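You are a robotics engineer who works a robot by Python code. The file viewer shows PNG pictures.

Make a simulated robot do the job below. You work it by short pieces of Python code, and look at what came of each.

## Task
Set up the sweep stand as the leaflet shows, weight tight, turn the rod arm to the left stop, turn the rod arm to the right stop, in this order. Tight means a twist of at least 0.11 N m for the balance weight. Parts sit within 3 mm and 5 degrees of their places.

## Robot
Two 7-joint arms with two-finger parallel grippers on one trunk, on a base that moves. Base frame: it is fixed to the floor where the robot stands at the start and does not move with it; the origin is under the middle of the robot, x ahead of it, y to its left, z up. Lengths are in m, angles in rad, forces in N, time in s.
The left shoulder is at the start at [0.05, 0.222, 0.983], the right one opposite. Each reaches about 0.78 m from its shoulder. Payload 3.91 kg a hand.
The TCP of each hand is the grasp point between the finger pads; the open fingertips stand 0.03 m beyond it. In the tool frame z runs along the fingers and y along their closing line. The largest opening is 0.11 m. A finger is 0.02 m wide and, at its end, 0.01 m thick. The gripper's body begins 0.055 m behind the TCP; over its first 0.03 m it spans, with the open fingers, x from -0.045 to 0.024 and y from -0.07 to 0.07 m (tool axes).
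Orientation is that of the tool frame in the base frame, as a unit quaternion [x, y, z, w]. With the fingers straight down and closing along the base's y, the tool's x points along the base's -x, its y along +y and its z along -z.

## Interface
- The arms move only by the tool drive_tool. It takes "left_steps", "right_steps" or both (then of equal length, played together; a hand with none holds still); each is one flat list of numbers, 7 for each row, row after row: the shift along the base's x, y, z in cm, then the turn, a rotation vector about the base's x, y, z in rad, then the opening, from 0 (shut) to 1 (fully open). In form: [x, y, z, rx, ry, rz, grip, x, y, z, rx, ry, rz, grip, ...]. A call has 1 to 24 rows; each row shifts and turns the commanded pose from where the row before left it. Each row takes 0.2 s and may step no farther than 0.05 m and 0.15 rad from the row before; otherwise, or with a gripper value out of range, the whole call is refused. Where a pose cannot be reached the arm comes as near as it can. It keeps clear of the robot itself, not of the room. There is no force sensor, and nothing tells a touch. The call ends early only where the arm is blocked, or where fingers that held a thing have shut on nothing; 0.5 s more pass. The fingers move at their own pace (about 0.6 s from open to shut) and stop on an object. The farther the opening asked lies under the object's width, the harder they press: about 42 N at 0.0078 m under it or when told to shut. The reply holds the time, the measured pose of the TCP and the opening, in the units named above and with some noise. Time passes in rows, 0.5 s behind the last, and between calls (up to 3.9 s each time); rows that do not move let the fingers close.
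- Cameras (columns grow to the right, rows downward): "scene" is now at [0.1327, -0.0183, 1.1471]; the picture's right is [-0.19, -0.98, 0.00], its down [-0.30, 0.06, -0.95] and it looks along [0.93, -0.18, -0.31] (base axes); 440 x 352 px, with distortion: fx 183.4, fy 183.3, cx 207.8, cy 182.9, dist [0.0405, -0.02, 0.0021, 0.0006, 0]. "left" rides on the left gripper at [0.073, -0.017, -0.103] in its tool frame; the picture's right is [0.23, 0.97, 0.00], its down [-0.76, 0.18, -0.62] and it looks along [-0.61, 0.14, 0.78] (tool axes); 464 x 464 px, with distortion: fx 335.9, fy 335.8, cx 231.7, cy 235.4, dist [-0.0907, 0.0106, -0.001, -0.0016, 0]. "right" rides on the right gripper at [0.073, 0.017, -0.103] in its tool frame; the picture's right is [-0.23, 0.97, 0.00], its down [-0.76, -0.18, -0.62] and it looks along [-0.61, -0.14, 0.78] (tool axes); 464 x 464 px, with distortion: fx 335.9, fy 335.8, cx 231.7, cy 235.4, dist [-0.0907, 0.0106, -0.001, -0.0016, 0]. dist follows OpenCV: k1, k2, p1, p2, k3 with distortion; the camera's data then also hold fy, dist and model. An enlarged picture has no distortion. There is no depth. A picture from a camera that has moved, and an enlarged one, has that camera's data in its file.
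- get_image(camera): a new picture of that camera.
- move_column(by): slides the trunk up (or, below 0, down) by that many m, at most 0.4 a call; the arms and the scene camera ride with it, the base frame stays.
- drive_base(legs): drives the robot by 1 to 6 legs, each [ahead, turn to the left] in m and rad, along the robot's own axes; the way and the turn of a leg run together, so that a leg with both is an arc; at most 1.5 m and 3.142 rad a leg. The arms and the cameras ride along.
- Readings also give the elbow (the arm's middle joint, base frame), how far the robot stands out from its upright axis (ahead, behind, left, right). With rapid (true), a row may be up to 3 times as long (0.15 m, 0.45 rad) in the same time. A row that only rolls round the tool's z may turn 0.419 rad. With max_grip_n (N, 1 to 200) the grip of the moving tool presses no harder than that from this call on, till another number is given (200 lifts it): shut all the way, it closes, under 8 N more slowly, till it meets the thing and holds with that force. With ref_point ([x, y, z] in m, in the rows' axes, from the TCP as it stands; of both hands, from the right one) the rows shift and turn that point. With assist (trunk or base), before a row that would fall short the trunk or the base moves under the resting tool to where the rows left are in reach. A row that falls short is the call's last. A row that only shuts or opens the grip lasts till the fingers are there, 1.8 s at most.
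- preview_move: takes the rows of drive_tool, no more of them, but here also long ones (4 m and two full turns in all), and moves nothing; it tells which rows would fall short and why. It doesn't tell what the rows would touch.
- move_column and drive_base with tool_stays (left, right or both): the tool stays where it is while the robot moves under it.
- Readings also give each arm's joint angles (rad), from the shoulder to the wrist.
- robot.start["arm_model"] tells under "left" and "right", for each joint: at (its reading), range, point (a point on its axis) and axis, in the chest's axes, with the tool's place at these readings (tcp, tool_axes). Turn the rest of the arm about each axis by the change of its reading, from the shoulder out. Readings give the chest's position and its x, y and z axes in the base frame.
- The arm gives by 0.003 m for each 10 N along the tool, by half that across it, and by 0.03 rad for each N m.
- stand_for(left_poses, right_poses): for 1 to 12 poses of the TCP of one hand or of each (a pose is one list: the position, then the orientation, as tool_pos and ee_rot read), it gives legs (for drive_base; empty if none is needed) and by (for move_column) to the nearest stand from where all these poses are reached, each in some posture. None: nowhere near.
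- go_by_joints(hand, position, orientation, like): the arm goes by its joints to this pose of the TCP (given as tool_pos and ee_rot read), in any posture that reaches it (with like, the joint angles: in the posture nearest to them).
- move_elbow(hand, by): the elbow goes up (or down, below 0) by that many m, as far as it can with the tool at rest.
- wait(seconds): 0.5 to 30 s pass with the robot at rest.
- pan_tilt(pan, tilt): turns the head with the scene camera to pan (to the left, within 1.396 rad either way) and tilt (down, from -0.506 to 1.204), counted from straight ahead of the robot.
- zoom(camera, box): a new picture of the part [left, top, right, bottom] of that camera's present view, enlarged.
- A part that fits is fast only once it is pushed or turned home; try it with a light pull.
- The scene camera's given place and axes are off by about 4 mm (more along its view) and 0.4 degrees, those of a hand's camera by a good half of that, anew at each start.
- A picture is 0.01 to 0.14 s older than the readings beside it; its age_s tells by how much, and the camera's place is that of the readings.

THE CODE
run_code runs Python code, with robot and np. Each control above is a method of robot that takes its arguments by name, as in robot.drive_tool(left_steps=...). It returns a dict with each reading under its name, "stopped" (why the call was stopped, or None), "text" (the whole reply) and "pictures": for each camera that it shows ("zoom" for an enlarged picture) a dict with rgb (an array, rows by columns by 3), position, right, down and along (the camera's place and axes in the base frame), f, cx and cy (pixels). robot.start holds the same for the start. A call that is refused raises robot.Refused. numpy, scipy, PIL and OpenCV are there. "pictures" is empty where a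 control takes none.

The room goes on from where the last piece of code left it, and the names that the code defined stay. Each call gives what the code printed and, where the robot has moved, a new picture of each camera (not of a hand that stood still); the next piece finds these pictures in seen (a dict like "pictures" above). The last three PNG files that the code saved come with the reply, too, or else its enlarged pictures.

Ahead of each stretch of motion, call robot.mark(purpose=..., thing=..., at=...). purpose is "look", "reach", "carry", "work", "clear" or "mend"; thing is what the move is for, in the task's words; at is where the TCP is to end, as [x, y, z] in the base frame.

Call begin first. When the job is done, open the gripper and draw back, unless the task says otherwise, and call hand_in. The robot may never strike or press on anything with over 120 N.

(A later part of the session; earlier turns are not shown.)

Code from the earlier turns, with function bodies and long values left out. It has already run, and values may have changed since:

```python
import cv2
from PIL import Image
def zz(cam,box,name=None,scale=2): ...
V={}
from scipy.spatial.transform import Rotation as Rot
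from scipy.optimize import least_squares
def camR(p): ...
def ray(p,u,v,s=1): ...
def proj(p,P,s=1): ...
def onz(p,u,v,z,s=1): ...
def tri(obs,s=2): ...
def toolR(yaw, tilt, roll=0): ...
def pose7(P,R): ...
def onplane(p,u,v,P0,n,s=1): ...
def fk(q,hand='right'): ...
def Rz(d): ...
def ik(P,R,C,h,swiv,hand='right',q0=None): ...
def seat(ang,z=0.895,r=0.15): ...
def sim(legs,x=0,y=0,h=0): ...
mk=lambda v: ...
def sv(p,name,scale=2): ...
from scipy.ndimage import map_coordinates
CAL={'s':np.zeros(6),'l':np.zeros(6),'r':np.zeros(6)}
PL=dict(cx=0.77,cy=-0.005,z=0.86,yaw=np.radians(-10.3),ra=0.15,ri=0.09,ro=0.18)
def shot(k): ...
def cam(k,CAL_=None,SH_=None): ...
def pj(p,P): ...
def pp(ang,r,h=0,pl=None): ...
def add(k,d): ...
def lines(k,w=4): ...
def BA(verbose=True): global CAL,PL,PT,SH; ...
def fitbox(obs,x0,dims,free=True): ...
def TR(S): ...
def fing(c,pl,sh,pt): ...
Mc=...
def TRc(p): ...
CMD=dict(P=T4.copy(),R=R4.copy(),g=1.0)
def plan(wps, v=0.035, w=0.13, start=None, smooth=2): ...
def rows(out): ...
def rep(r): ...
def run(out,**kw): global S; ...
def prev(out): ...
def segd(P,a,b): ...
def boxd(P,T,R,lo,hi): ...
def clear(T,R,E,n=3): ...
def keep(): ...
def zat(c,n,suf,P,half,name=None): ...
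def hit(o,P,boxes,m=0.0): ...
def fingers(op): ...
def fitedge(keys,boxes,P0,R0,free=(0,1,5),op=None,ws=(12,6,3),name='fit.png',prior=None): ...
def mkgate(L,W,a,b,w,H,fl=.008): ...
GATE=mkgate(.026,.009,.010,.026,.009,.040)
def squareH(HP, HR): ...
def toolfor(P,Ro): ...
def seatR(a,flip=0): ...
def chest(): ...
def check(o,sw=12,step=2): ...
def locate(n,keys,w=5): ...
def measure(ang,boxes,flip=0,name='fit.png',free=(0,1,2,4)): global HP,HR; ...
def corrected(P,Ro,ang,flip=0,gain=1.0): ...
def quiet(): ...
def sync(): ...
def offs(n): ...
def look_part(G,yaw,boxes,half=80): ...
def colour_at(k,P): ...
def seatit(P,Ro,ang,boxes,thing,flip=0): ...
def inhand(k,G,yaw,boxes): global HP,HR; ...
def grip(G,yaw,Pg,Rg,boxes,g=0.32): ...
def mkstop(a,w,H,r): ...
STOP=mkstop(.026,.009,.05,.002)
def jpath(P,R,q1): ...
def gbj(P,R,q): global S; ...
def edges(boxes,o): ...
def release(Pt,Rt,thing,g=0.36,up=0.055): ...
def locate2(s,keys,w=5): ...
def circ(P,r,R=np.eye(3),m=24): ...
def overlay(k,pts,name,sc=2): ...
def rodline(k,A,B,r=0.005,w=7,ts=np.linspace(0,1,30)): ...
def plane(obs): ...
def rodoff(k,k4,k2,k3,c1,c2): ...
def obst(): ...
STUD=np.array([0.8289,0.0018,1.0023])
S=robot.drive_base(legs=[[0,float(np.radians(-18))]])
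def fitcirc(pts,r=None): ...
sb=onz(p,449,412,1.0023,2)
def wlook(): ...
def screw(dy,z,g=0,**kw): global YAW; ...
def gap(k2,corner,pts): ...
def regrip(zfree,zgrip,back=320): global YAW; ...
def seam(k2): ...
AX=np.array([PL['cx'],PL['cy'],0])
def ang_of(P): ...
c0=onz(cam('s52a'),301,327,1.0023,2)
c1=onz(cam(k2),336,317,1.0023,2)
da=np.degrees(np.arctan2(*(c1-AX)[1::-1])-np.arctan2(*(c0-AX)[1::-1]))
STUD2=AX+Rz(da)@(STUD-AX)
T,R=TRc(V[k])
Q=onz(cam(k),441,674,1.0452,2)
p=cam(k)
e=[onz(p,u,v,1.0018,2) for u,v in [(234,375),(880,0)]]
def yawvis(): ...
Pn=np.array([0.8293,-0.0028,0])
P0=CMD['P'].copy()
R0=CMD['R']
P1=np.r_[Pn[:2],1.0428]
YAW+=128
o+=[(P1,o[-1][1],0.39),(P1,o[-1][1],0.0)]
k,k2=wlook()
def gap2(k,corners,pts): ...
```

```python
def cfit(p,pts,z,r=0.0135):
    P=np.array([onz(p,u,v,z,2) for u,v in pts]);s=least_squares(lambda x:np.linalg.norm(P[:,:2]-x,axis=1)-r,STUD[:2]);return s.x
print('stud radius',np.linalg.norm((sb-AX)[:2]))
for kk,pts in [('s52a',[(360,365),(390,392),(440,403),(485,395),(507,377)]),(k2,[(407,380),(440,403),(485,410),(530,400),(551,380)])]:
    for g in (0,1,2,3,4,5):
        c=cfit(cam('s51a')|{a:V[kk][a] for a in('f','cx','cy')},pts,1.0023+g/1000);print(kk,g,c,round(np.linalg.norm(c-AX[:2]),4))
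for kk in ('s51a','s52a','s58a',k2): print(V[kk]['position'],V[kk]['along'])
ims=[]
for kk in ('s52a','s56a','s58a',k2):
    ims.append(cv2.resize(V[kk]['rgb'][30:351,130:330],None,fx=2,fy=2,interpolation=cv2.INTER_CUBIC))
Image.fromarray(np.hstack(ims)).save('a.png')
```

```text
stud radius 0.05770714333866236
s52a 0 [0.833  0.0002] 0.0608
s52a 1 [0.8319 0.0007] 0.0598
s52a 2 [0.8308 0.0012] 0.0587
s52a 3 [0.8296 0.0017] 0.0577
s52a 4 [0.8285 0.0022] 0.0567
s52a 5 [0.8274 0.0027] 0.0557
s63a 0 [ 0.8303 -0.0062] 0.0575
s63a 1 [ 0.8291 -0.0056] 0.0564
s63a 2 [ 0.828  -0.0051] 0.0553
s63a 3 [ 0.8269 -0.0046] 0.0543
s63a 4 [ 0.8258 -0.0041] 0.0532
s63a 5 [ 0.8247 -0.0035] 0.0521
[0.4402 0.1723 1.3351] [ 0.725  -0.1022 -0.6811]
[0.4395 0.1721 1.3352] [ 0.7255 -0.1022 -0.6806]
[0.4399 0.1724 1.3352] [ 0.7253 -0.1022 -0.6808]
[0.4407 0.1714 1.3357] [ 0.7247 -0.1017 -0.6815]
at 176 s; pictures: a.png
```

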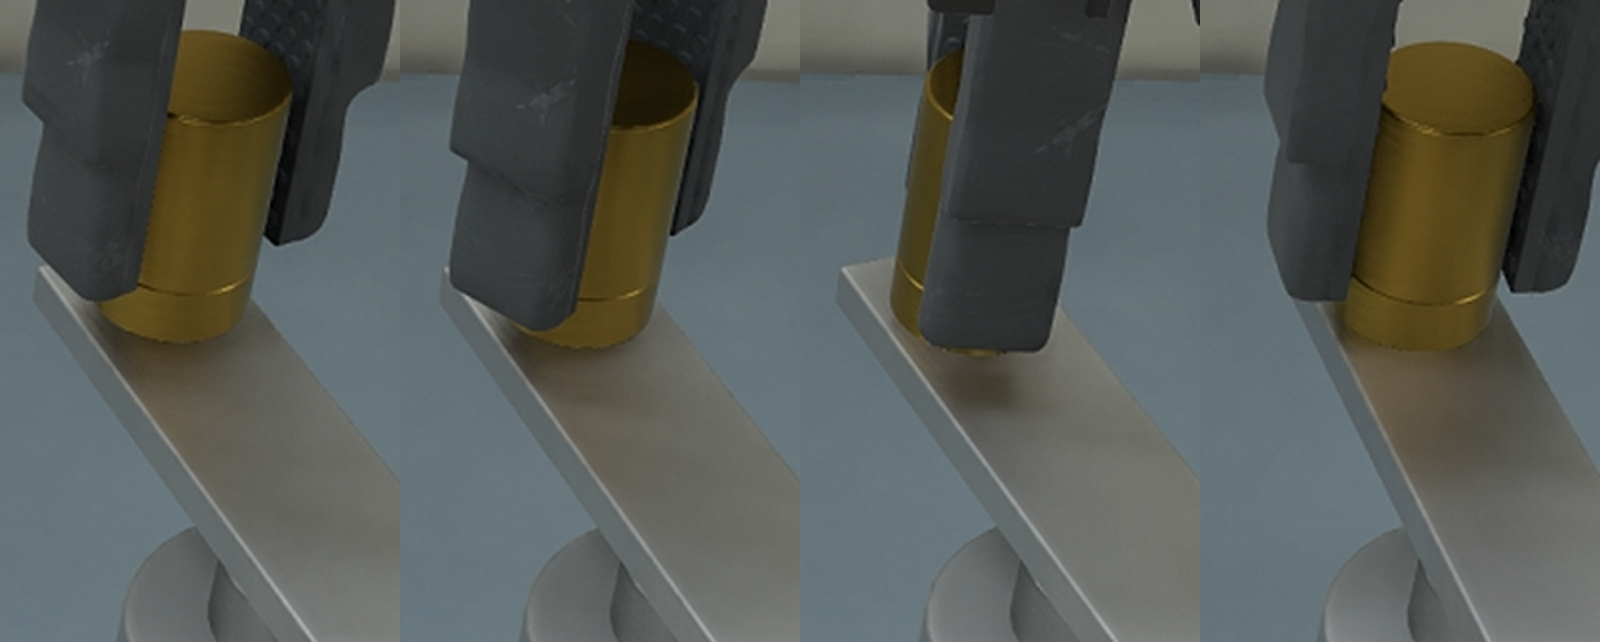

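```python
ARM=12.0
P0=CMD['P'].copy();R0=CMD['R'];P1=P0+[0,-0.002,0]
o=[(P0,R0,0),(P1,R0,0.42)]
o+=plan([(P1+[0,0,0.05],R0,0.42)],v=0.025,start=o[-1],smooth=0)[1:]
robot.mark(purpose='clear',thing='balance weight',at=[float(x) for x in o[-1][0]]);run(o)
n=keep();k2=zat('scene',n,'a',pp(ARM,0.05,0.16),55,'b.png');k=zat('right',n,'a',pp(ARM,-0.03,0.15),110,'a.png')
```

```text
t=177.3 stop=None T=[ 0.8279 -0.0057  1.0916] open=0.0467 q=[1.936, 1.073, -1.81, 1.754, -1.389, 1.62, 1.03] E=[0.6456, -0.2269, 1.2613] chest=[0.3191, 0.1722, 1.2103]
  read-cmd mm [-1.4 -0.9 -1.2] mrad [-0.1 -2.   5.2]
shot 64 tool [ 0.8259 -0.0056  1.0912] cam-cmd mm [-3.4 -0.8 -1.6] mrad [-1.9  1.   3.9]
at 177 s; pictures: scene, right, b.png, a.png
```

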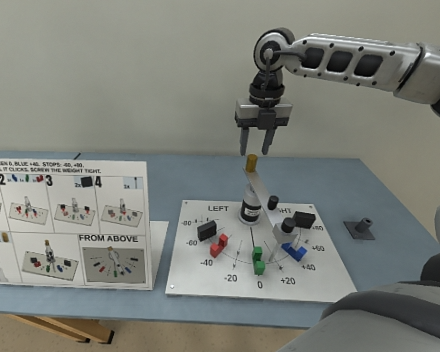

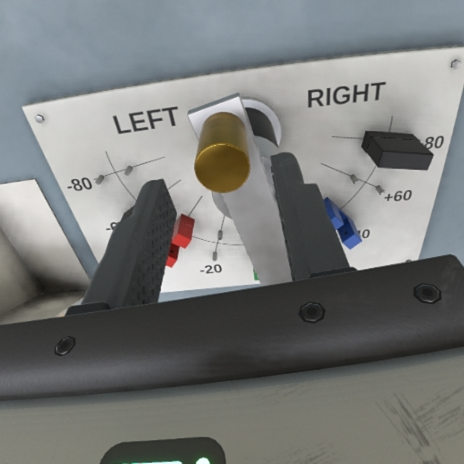

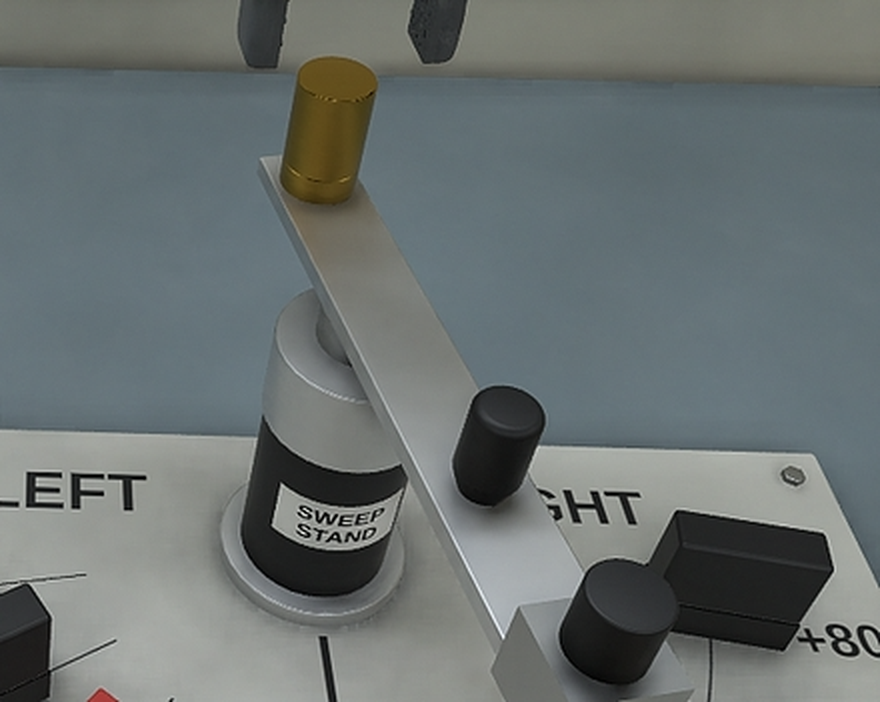

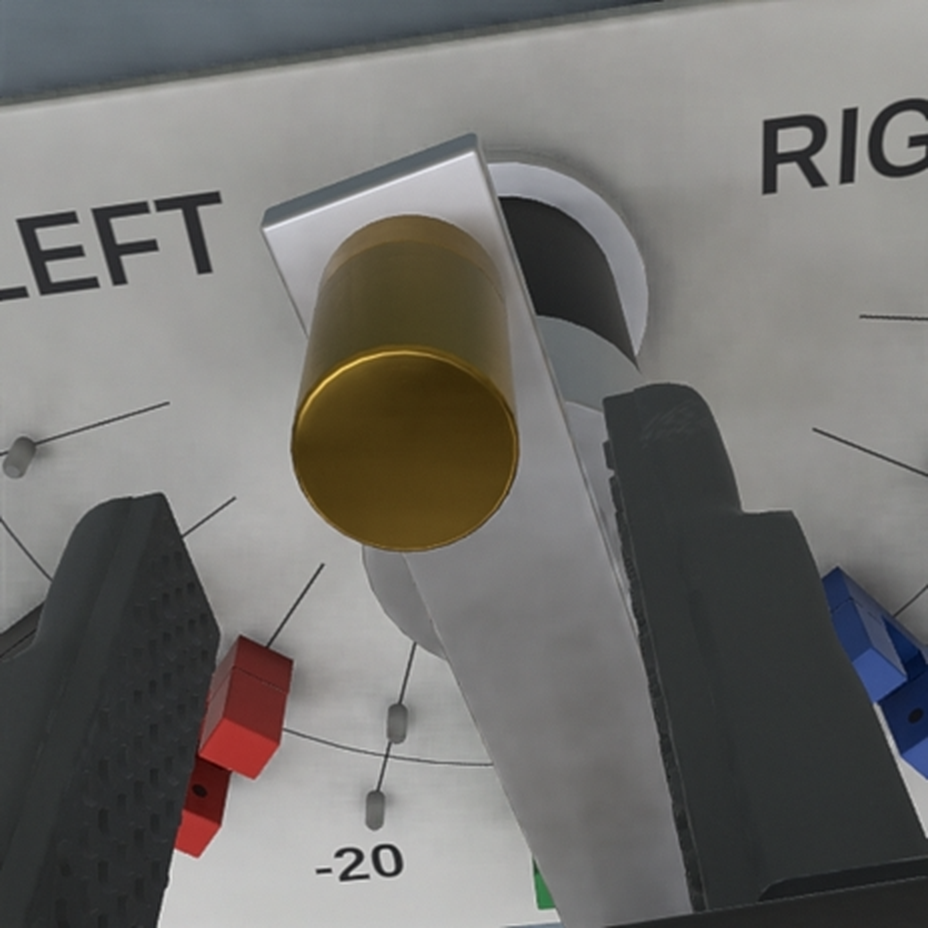

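```python
k3=zat('scene',n,'b',pp(0,.1),70,'c.png');locate2('s%d'%n,[k3]);locate2('r%d'%n,['r%d'%n,k],w=8)
print('weight top',tri([(cam(k2),338,79),(cam(k),405,451)]),'flush would be',1.0023+0.0435)
Kn=onz(cam(k2),510,410,1.0365,2);Hd=onz(cam(k2),630,596,1.0405,2);print(Kn,ang_of(Kn),np.linalg.norm((Kn-AX)[:2]),Hd,ang_of(Hd),np.linalg.norm((Hd-AX)[:2]))
ARM=(ang_of(Kn)+ang_of(Hd))/2;RK=0.0857;ZK=1.0385
def knob(a,z=None): return np.r_[pp(a,RK)[:2],z or ZK],toolR(np.degrees(PL['yaw'])+a,0)
C,h=chest();q=np.array(S['right_joint angles'])
for a in [ARM,-20,-55,0,30,55,75]:
    for sw in (12,):
        q,e,E,d=ik(*knob(a),C,h,sw,q0=q);print(round(a),np.round(q,2),round(e,4),round(d,3),E)
```

```text
locate s64 [132] [-0.3 -0.3  0.7 -1.1  0.6 -0.8]
locate r64 [113, 68] [-1.3 -0.2 -1.9  6.3  0.4 -1.7]
weight top (array([ 0.8293, -0.0059,  1.0476]), [np.float64(0.0), np.float64(0.0)]) flush would be 1.0458
[ 0.6874 -0.0104  1.0365] 11.70422932557102 0.08540295449743208 [ 0.6231 -0.0126  1.0405] 11.886441906018774 0.14975446940954143
12 [ 2.41  1.27 -2.41  2.36 -1.43  1.4   1.23] 0.0 0.259 [ 0.5815 -0.2753  1.2747]
-20 [ 2.09  1.12 -2.08  2.29 -1.43  1.4   1.91] 0.0 0.277 [ 0.627  -0.2411  1.2737]
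-55 [ 1.95  0.97 -1.95  2.11 -1.42  1.41  2.51] 0.0 0.323 [ 0.6603 -0.2056  1.2707]
0 [ 2.26  1.22 -2.25  2.35 -1.43  1.4   1.5 ] 0.0 0.262 [ 0.5991 -0.2637  1.2746]
30 [ 2.57  1.37 -2.57  2.35 -1.45  1.46  0.81] 0.0 0.264 [ 0.5587 -0.2914  1.2593]
55 [ 2.6   1.49 -2.57  2.26 -1.49  1.55  0.23] 0.0 0.287 [ 0.5425 -0.3022  1.2321]
75 [ 2.59  1.48 -2.57  2.15 -1.49  1.54 -0.22] 0.0 0.313 [ 0.5444 -0.3012  1.2345]
at 177 s; pictures: c.png
```

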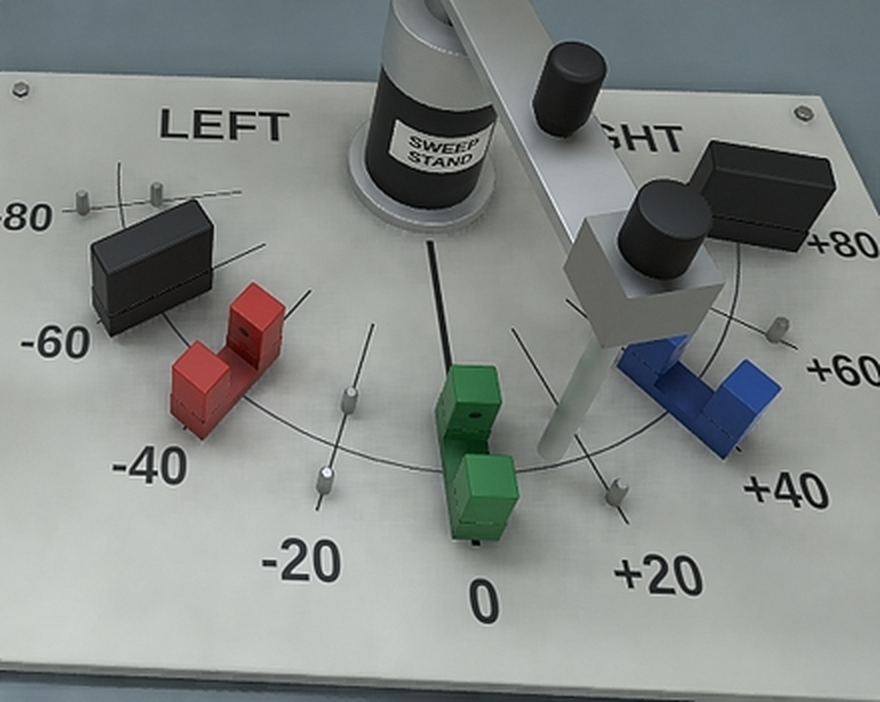

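```python
RK=0.0853;Pk,Rk=knob(ARM,1.04);ZK=1.04
robot.mark(purpose='reach',thing='rod arm (its knob)',at=[float(x) for x in Pk])
o=plan([(Pk+[0.03,0,0.05],Rk,0.42),(Pk+[0,0,0.036],Rk,0.42,0.018)],v=0.04,smooth=1)
run(o);n=keep();k=zat('right',n,'a',Pk-[0,0,0.015],80)
overlay(k,[circ(np.r_[Pk[:2],1.035],.011)],'a.png')
```

```text
t=178.6 stop=None T=[ 0.6885 -0.0111  1.0738] open=0.0467 q=[2.005, 1.349, -1.812, 2.346, -1.379, 1.635, 1.244] E=[0.5836, -0.2815, 1.2409] chest=[0.3177, 0.1723, 1.2107]
  read-cmd mm [ 1.  -0.5 -2.2] mrad [ 2.1 -4.   1.3]
shot 65 tool [ 0.6879 -0.0108  1.0745] cam-cmd mm [ 0.4 -0.2 -1.5] mrad [ 0.3 -3.3  0.1]
at 179 s; pictures: scene, right, a.png
```

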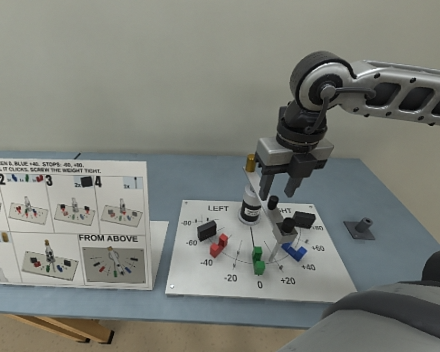

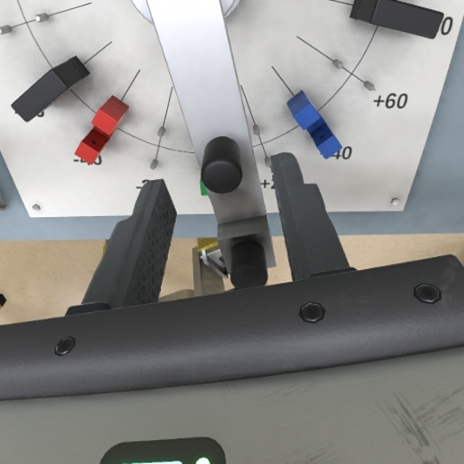

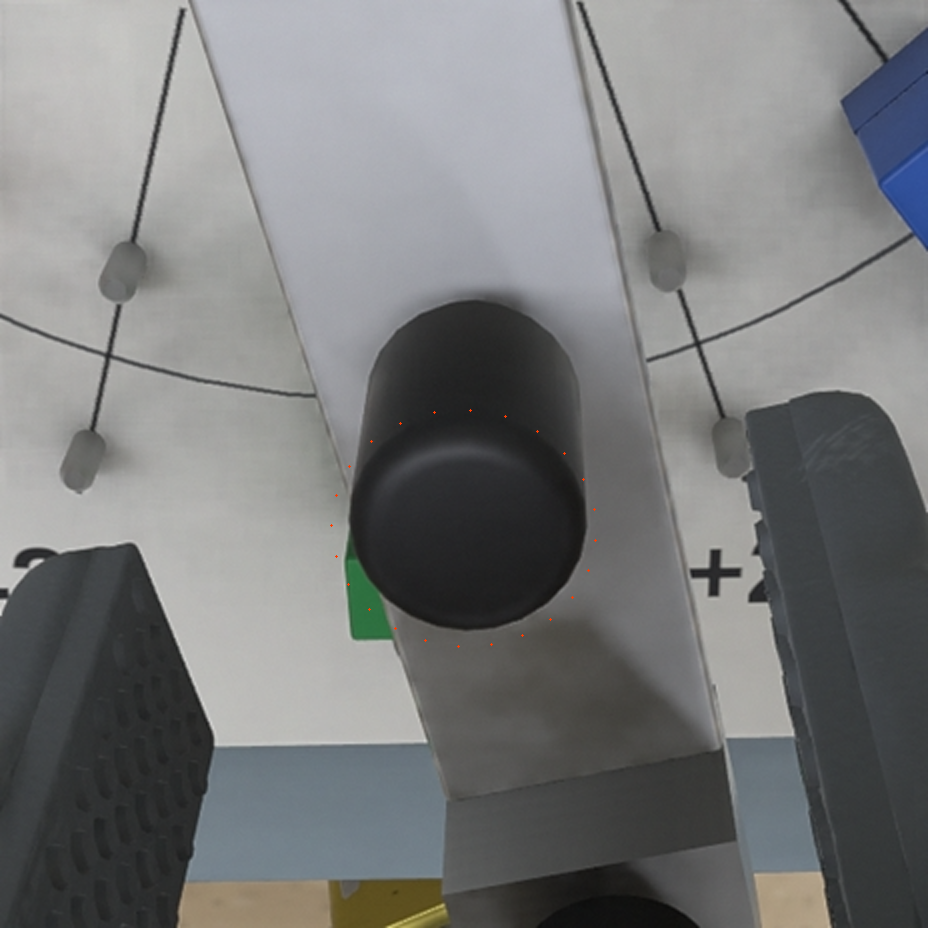

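```python
RK=0.0855;Pk,Rk=knob(ARM)
o=plan([(Pk,Rk,0.34)],v=0.018,smooth=0)+[(Pk,Rk,0.34),(Pk,Rk,0.0)]
run(o,max_grip_n=22)
def sweep(a1,step=7.0,ease=True):
    global ARM
    m=int(np.ceil(abs(a1-ARM)/step));w=np.r_[[0.35,0.7],np.ones(m-1),[0.7,0.45,0.25]] if ease else np.ones(m)
    angs=ARM+(a1-ARM)*np.cumsum(w)/w.sum()
    o=[(CMD['P'],CMD['R'],0)]+[(*knob(a),0) for a in angs];prev(o);run(o);ARM=a1
    print('hand at angle',round(ang_of(TR(S)[0]),2))
robot.mark(purpose='work',thing='rod arm to the left stop',at=[float(x) for x in knob(-54.6)[0]])
sweep(-52.5)
n=keep();k2=zat('scene',n,'a',pp(-55,0.15,0.035),28,'b.png');k=zat('right',n,'a',pp(-55,0.15,0.04),70,'a.png')
```

```text
t=180.9 stop=None T=[ 0.6856 -0.0112  1.0394] open=0.0198 q=[1.915, 1.356, -1.861, 2.363, -1.489, 1.553, 1.25] E=[0.5872, -0.2822, 1.2329] chest=[0.3174, 0.1725, 1.2107]
  read-cmd mm [-1.7 -0.6 -0.6] mrad [ 0.  -2.  -0.7]
14 rows: every row is in reach
t=184.1 stop=None T=[0.7312 0.0678 1.0392] open=0.0198 q=[1.904, 0.997, -1.892, 2.131, -1.438, 1.443, 2.471] E=[0.6603, -0.2104, 1.2639] chest=[0.3175, 0.1723, 1.2108]
  read-cmd mm [-2.3 -0.  -0.8] mrad [2.7 0.7 2.3]
hand at angle -51.15
shot 66 tool [0.7319 0.0677 1.0379] cam-cmd mm [-1.6 -0.1 -2.1] mrad [ 0.9 -1.2 -0.5]
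at 184 s; pictures: scene, right, b.png, a.png
```

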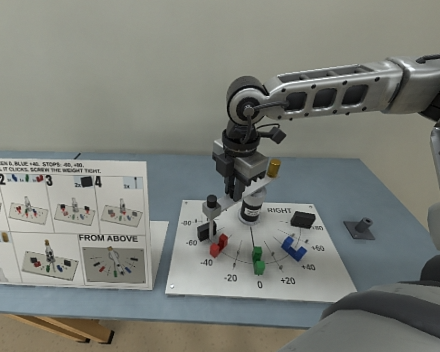

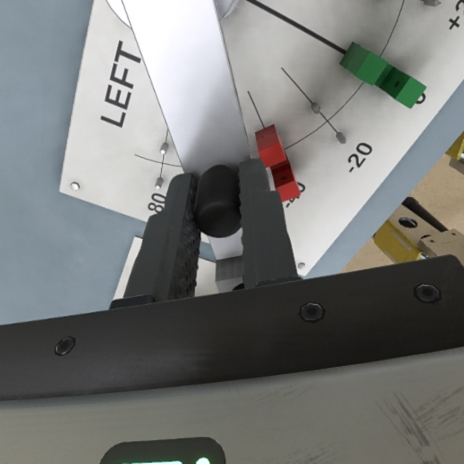

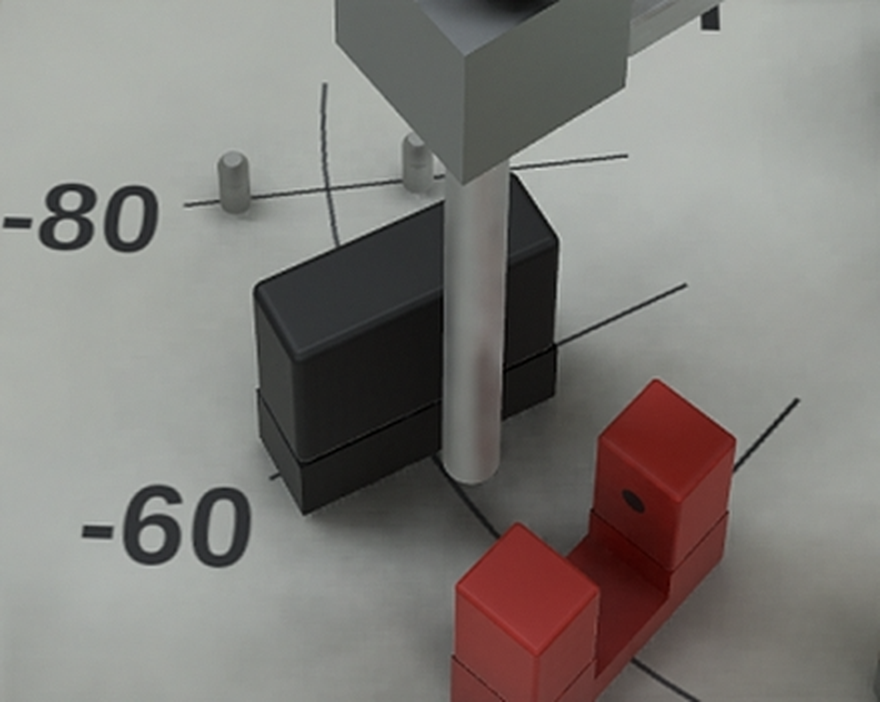

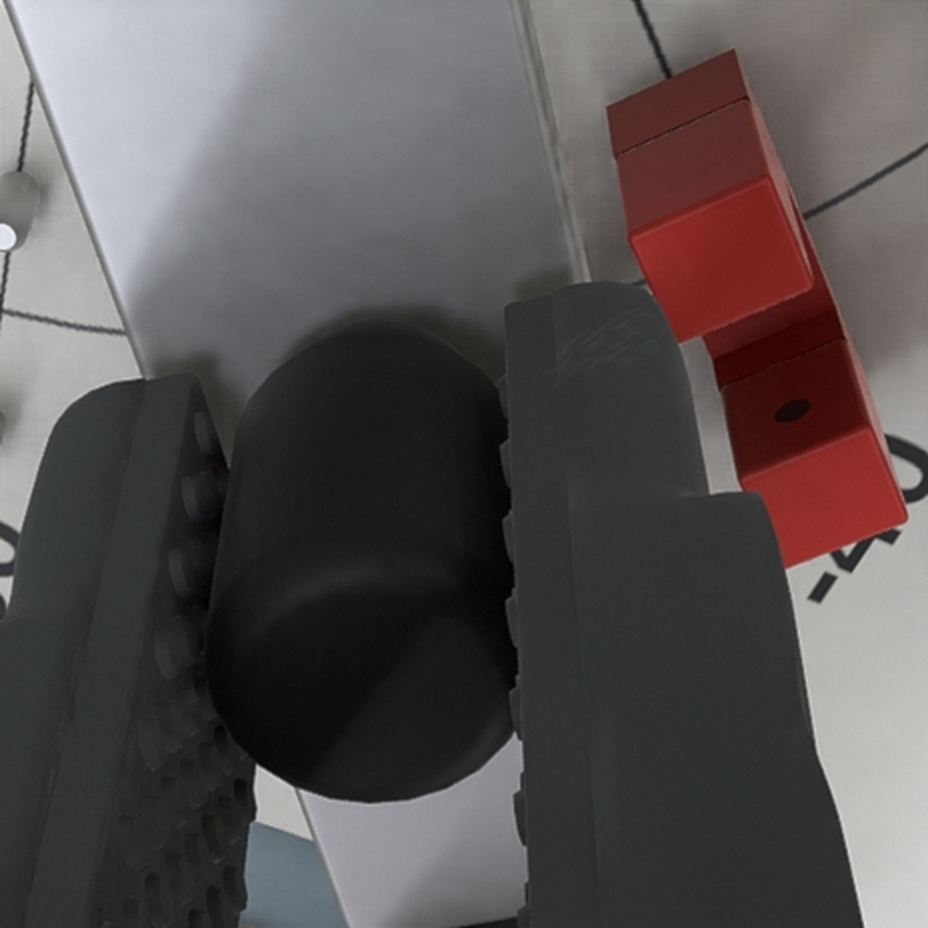

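```python
def barang(n):
    k='r%dz'%n;V[k]=zz('right',[100,0,280,180]);V['r%dy'%n]=zz('right',[0,0,464,300]);locate2('r%d'%n,['r%d'%n,'r%dy'%n],w=6)
    p=cam(k);im=cv2.GaussianBlur(p['rgb'].astype(np.float32),(0,0),0.8);T,R=TRc(V[k]);a0=ang_of(T);M=[]
    tv=pp(a0+90,1)-pp(0,0)
    for r in np.arange(0.025,0.075,0.002):
        e=[]
        for sg in(-1,1):
            s=np.arange(0.012,0.020,0.00005)*sg;P=pp(a0,r,1.0022-PL['z'])+s[:,None]*tv;u=pj(p,P)
            g=np.mean([map_coordinates(im[...,c],[u[:,1],u[:,0]],order=1) for c in range(3)],0);d2=g[:-24]+g[24:]-2*g[12:-12];e.append(P[12+np.argmax(d2)])
        if abs(np.linalg.norm(e[0]-e[1])-0.0315)<0.001: M.append((e[0]+e[1])/2)
    M=np.array(M);d=np.linalg.svd(M-M.mean(0))[2][0];d*=np.sign(d@(M.mean(0)-AX)*1 if False else d[:2]@(M.mean(0)-AX)[:2])
    print('bar direction',round(ang_of(AX+d),2),'bar place',round(ang_of(M.mean(0)),2),len(M))
barang(n)
k3=zat('scene',n,'b',pp(0,.1),70);locate2('s%d'%n,[k3])
print('block corner',ang_of(onz(cam(k2),467,55,1.0188,2))-np.degrees(np.arctan2(0.016,0.165)))
box=None
sweep(-56.6,step=1.2,ease=False)
n=keep();barang(n);k2=zat('scene',n,'a',pp(-55,0.15,0.035),28,'b.png');k3=zat('scene',n,'b',pp(0,.1),70);locate2('s%d'%n,[k3])
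```

```text
locate r66 [70, 73] [ 0.   0.5 -1.3 -0.2  0.2 -1. ]
bar direction -51.71 bar place -51.16 23
locate s66 [135] [-0.4 -0.1  0.5 -0.7  0.7 -1. ]
block corner -51.7767222097344
4 rows: every row is in reach
t=185.2 stop=None T=[0.7372 0.0701 1.0399] open=0.0198 q=[1.901, 0.984, -1.89, 2.11, -1.435, 1.443, 2.525] E=[0.6611, -0.2069, 1.2627] chest=[0.3179, 0.172, 1.2113]
  read-cmd mm [-1.8 -0.3 -0.1] mrad [ 1.1  1.7 10.1]
hand at angle -55.4
shot 67 tool [0.7361 0.0708 1.0397] cam-cmd mm [-2.9  0.3 -0.3] mrad [0.4 1.4 9.5]
locate r67 [65, 73] [-0.1 -1.2 -0.4  0.5 -0.5 -1.6]
bar direction -54.83 bar place -54.62 22
locate s67 [140] [-0.5 -0.2  0.6 -0.9  0.8 -1. ]
at 185 s; pictures: scene, right, b.png
```

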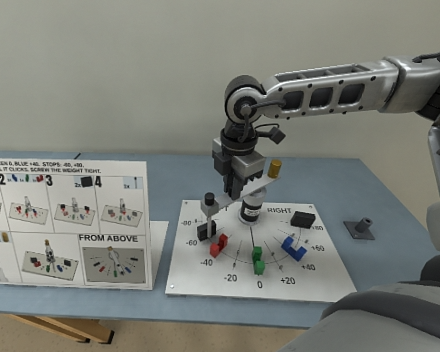

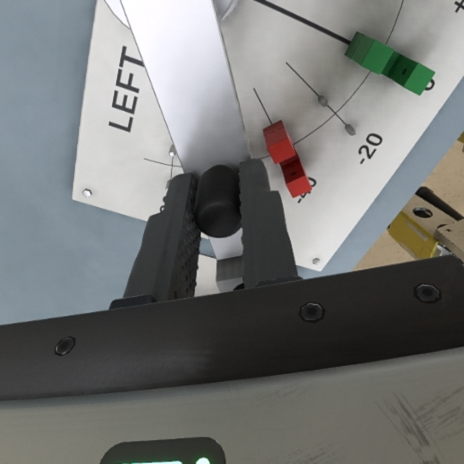

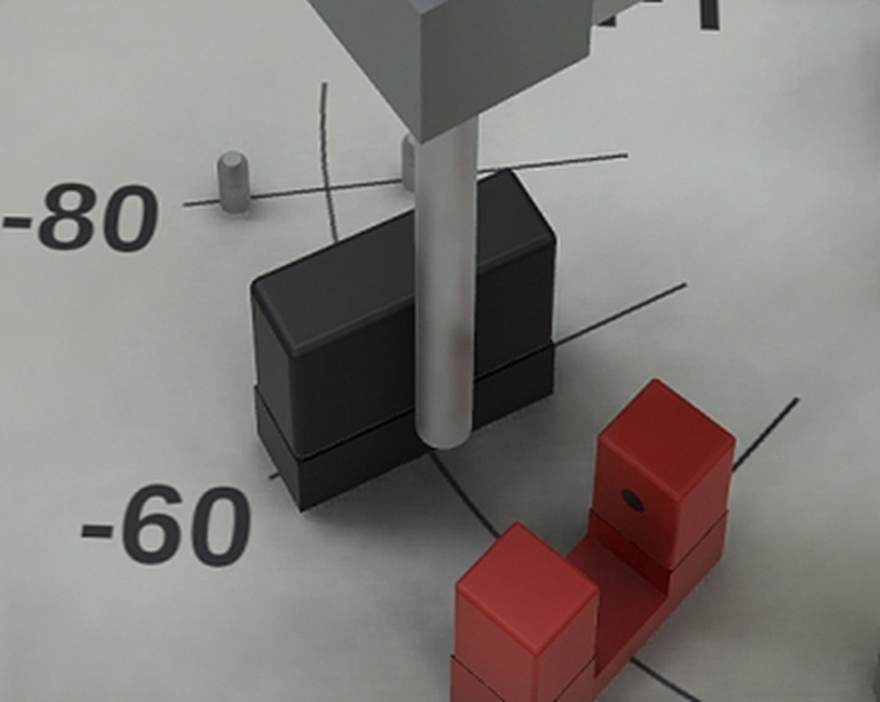

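```python
robot.mark(purpose='work',thing='rod arm to the right stop',at=[float(x) for x in knob(74.6)[0]])
RK=0.086
sweep(72.5)
n=keep();barang(n);k2=zat('scene',n,'a',pp(75,0.15,0.035),28,'b.png')
```

```text
23 rows: every row is in reach
t=190.0 stop=None T=[ 0.7318 -0.0834  1.04  ] open=0.0198 q=[1.824, 1.522, -1.763, 2.166, -1.527, 1.618, -0.169] E=[0.5435, -0.3038, 1.215] chest=[0.3182, 0.1723, 1.2113]
  read-cmd mm [-1.1  0.9  0. ] mrad [-2.7  0.7 10.1]
hand at angle 71.6
shot 68 tool [ 0.7314 -0.084   1.0383] cam-cmd mm [-1.5  0.3 -1.7] mrad [-3.4  2.7  9. ]
locate r68 [74, 79] [-0.1 -0.1 -2.1 -0.1  2.8  2.5]
bar direction 72.63 bar place 71.82 17
at 190 s; pictures: scene, right, b.png
```

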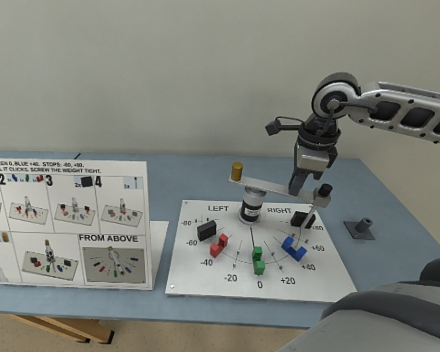

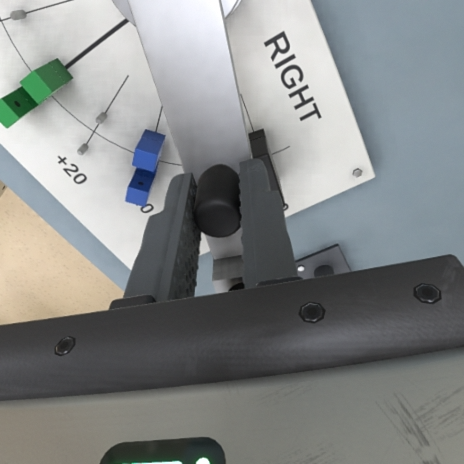

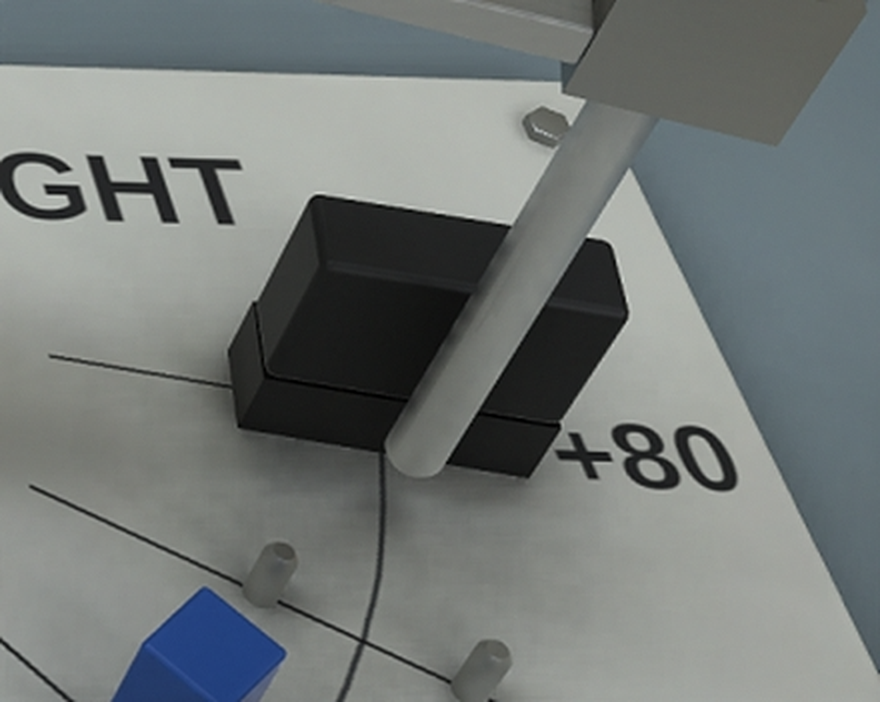

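```python
sweep(76.2,step=1.2,ease=False)
n=keep();barang(n);k2=zat('scene',n,'a',pp(75,0.15,0.035),28,'b.png')
```

```text
4 rows: every row is in reach
t=191.0 stop=None T=[ 0.7366 -0.0847  1.0389] open=0.0198 q=[1.819, 1.518, -1.759, 2.149, -1.527, 1.616, -0.236] E=[0.546, -0.3021, 1.2152] chest=[0.3187, 0.1721, 1.2099]
  read-cmd mm [-1.3  2.  -1.1] mrad [-3.9  2.3 -5.1]
hand at angle 74.87
shot 69 tool [ 0.7342 -0.0868  1.0391] cam-cmd mm [-3.7 -0.1 -0.9] mrad [-3.4  2.2 -5. ]
locate r69 [79, 78] [-0.1 -0.6 -1.3  3.4  2.4  3.4]
bar direction 75.21 bar place 74.14 23
at 191 s; pictures: scene, right, b.png
```

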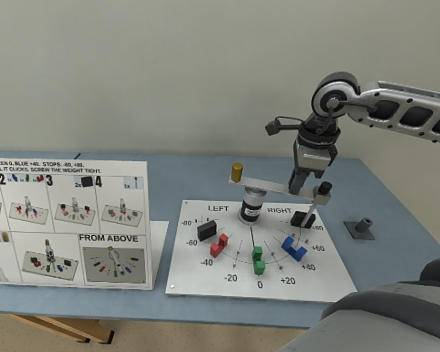

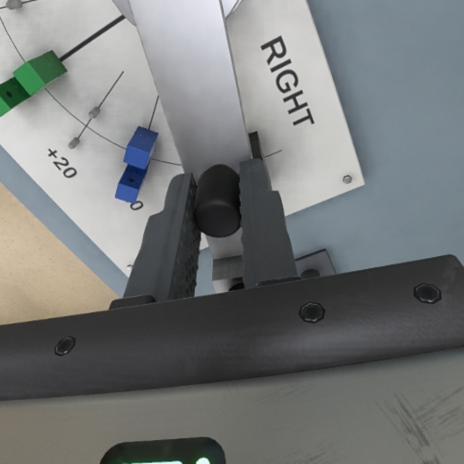

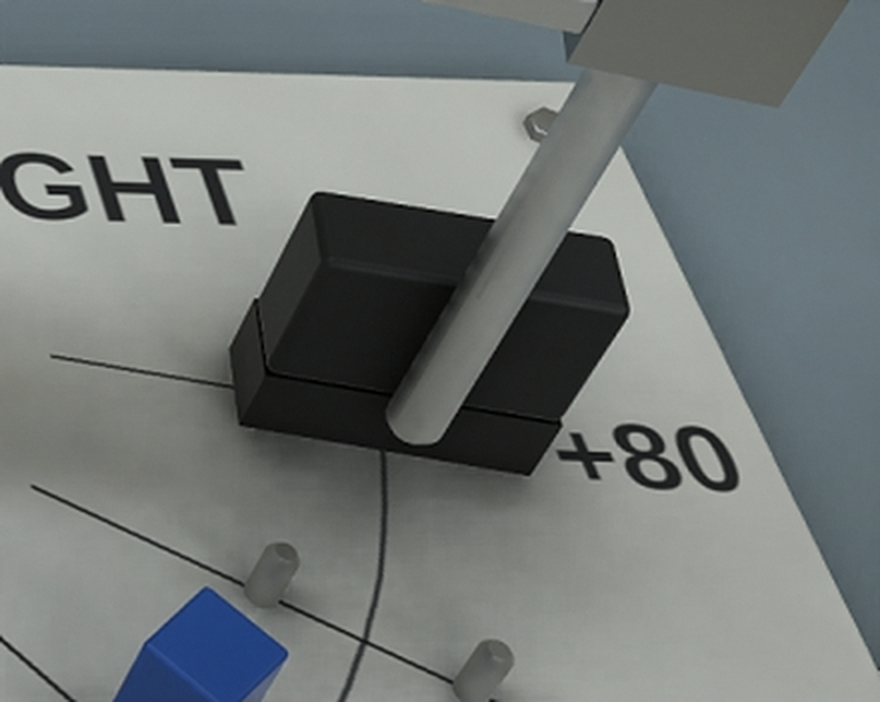

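```python
P0=CMD['P'].copy();R0=CMD['R'];end=np.array([0.70,-0.19,1.18])
o=[(P0,R0,0),(P0,R0,0.42)]
o+=plan([(P0+[0,0,0.055],R0,0.45,0.028),(end,R0,1.0)],v=0.04,start=o[-1],smooth=0)[1:]
prev(o);robot.mark(purpose='clear',thing='rod arm',at=[float(x) for x in end]);run(o,max_grip_n=200)
n=keep();k2=zat('scene',n,'a',pp(75,0.15,0.035),28,'b.png');k3=zat('scene',n,'b',pp(10,.07,.03),85,'a.png');k4=zat('scene',n,'c',pp(75,.05,.16),60,'c.png');locate2('s%d'%n,[k3])
for ang,bx in [(-60,STOP),(-40,GATE),(0,GATE),(40,GATE),(80,STOP)]:
    kk=zat('scene',n,'p%s'%'abcde'[[-60,-40,0,40,80].index(ang)],pp(ang,.15,.025),28)
    P,R=fitedge([kk],bx,pp(ang,.15),seatR(ang),ws=(6,4,3),name=None);print(ang,'off mm',np.round((P-pp(ang,.15))*1000,1),'deg',np.round(np.degrees(Rot.from_matrix(seatR(ang).T@R).as_rotvec()[2]),1))
```

```text
7 rows: every row is in reach
t=193.8 stop=None T=[ 0.6986 -0.1923  1.1801] open=0.1098 q=[1.183, 1.77, -0.675, 1.979, -1.278, 2.011, -0.567] E=[0.4745, -0.3206, 1.2414] chest=[0.3191, 0.1731, 1.2118]
  read-cmd mm [-1.4 -2.3  0.1] mrad [-5.5  1.2  4.9]
shot 70 tool [ 0.699  -0.1917  1.1785] cam-cmd mm [-1.  -1.7 -1.5] mrad [-5.5  2.1  2.2]
locate s70 [138] [-0.1 -0.1  0.9 -1.1  0.6 -0.7]
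fit [0.7218 0.1326 0.8613] rpy [  0.     0.   -70.18] n [144] med 0.11
-60 off mm [-0.  -0.4  0. ] deg -0.0
fit [0.6762 0.1069 0.8613] rpy [  0.     0.   -50.04] n [184] med 0.13
-40 off mm [-0.4 -0.2  0. ] deg 0.1
fit [0.6251 0.0179 0.8613] rpy [  0.     0.   -10.31] n [182] med 0.16
0 off mm [-0.  -0.4  0. ] deg -0.2
fit [ 0.6428 -0.0829  0.8613] rpy [ 0.    0.   30.16] n [192] med 0.19
40 off mm [ 0.1 -0.1  0. ] deg 0.3
fit [ 0.721  -0.1488  0.8613] rpy [ 0.   0.  69.9] n [137] med 0.14
80 off mm [-0.1  0.1  0. ] deg 0.0
at 194 s; pictures: scene, right, b.png, a.png, c.png
```

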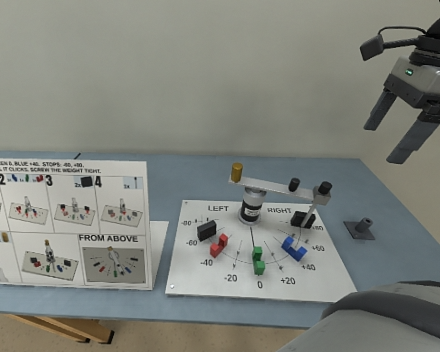

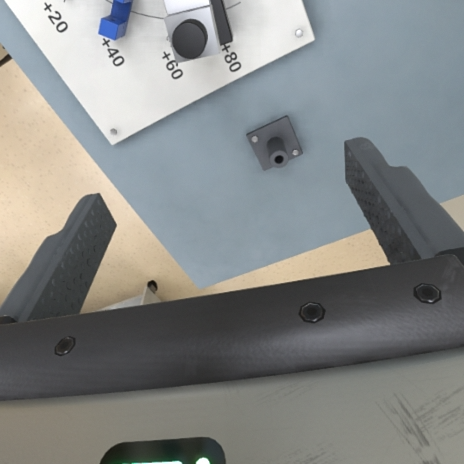

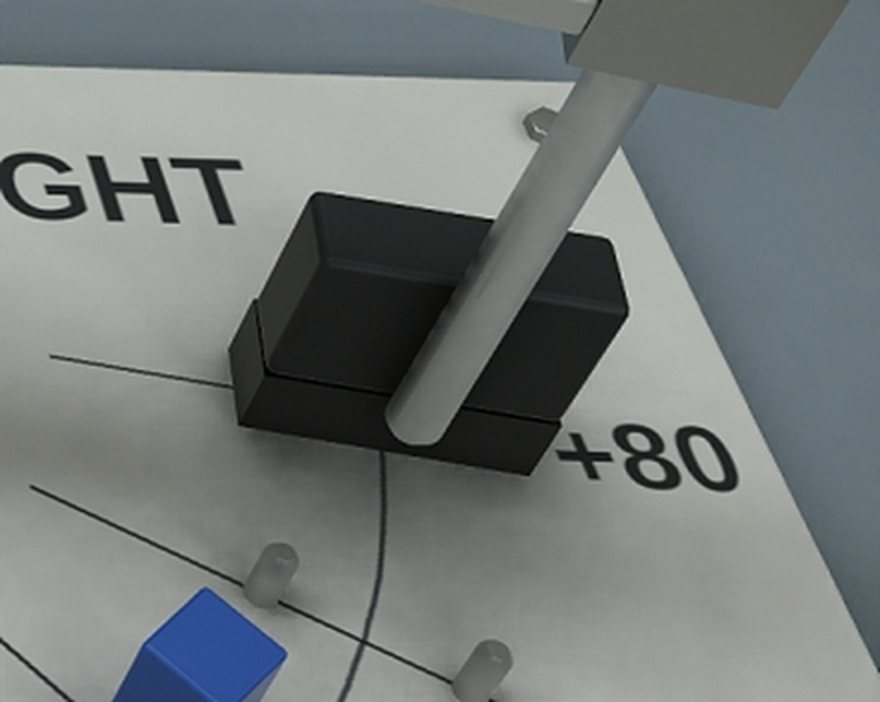

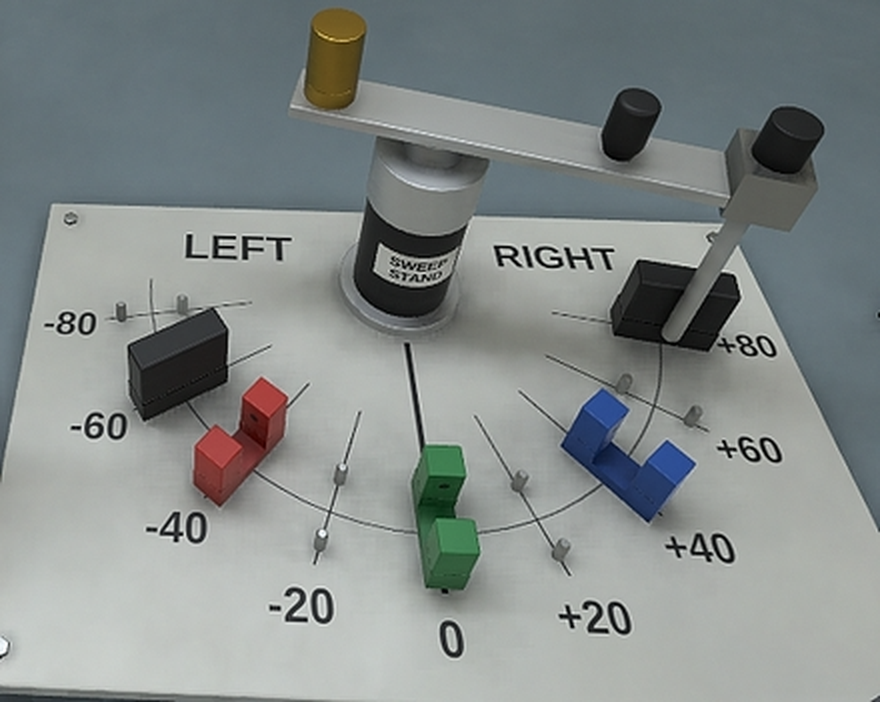

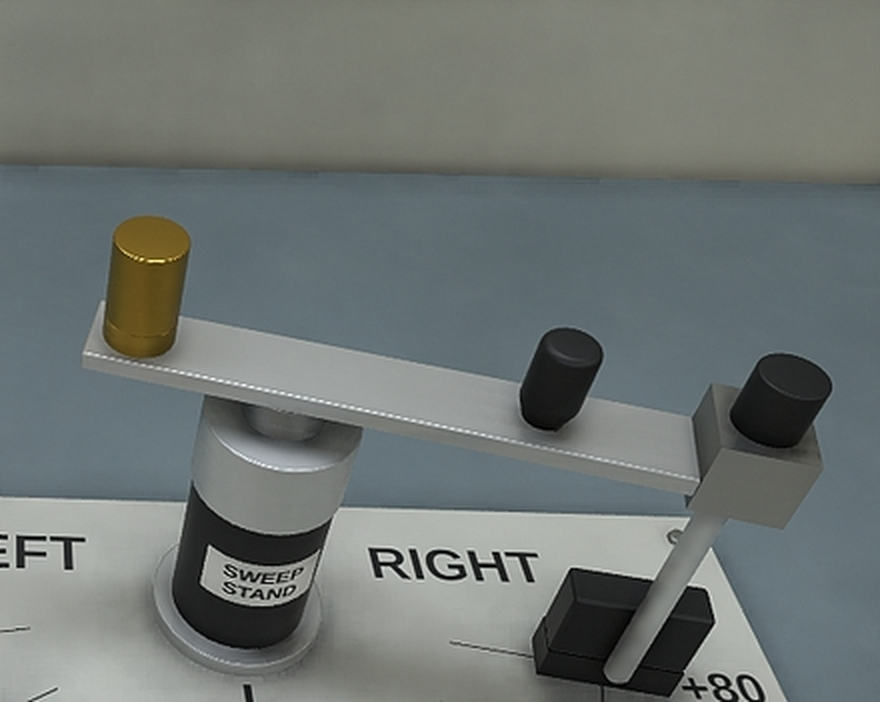

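```python
a=74.7
ka=zat('scene',n,'w',pp(a,-0.057,0.16),22);kb=zat('scene',n,'h',pp(a,0.15,0.165),22)
W0=np.r_[pp(a,-0.057)[:2],1.0028];H0=np.r_[pp(a,0.15)[:2],1.0188]
Ra=Rz(np.degrees(PL['yaw'])+a)
overlay(ka,[circ(W0,.0135),circ(W0+[0,0,.044],.0135),np.array([W0+Ra@[t,s*.016,0] for t in np.arange(-.03,.017,.004) for s in(-1,1)])],'a.png')
overlay(kb,[circ(H0,.011),circ(H0+[0,0,.022],.011),np.array([H0+Ra@[t*.015,s*.016,0] for t in(-1,1) for s in(-1,1)])],'b.png')
```

```text
at 194 s; pictures: a.png, b.png
```

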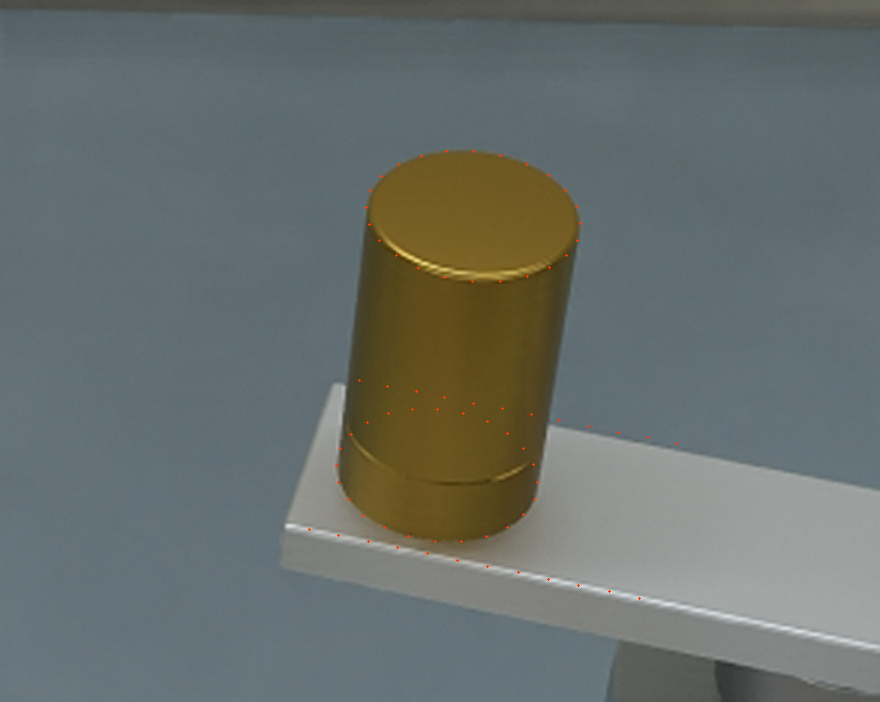

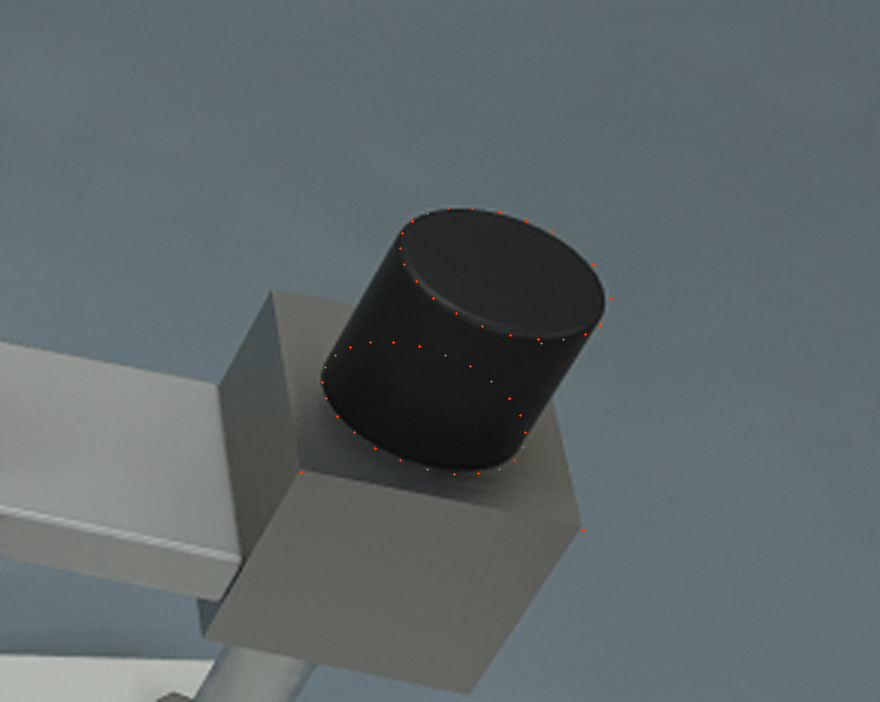

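Request:
hand_in()

```text
Handed in.
```

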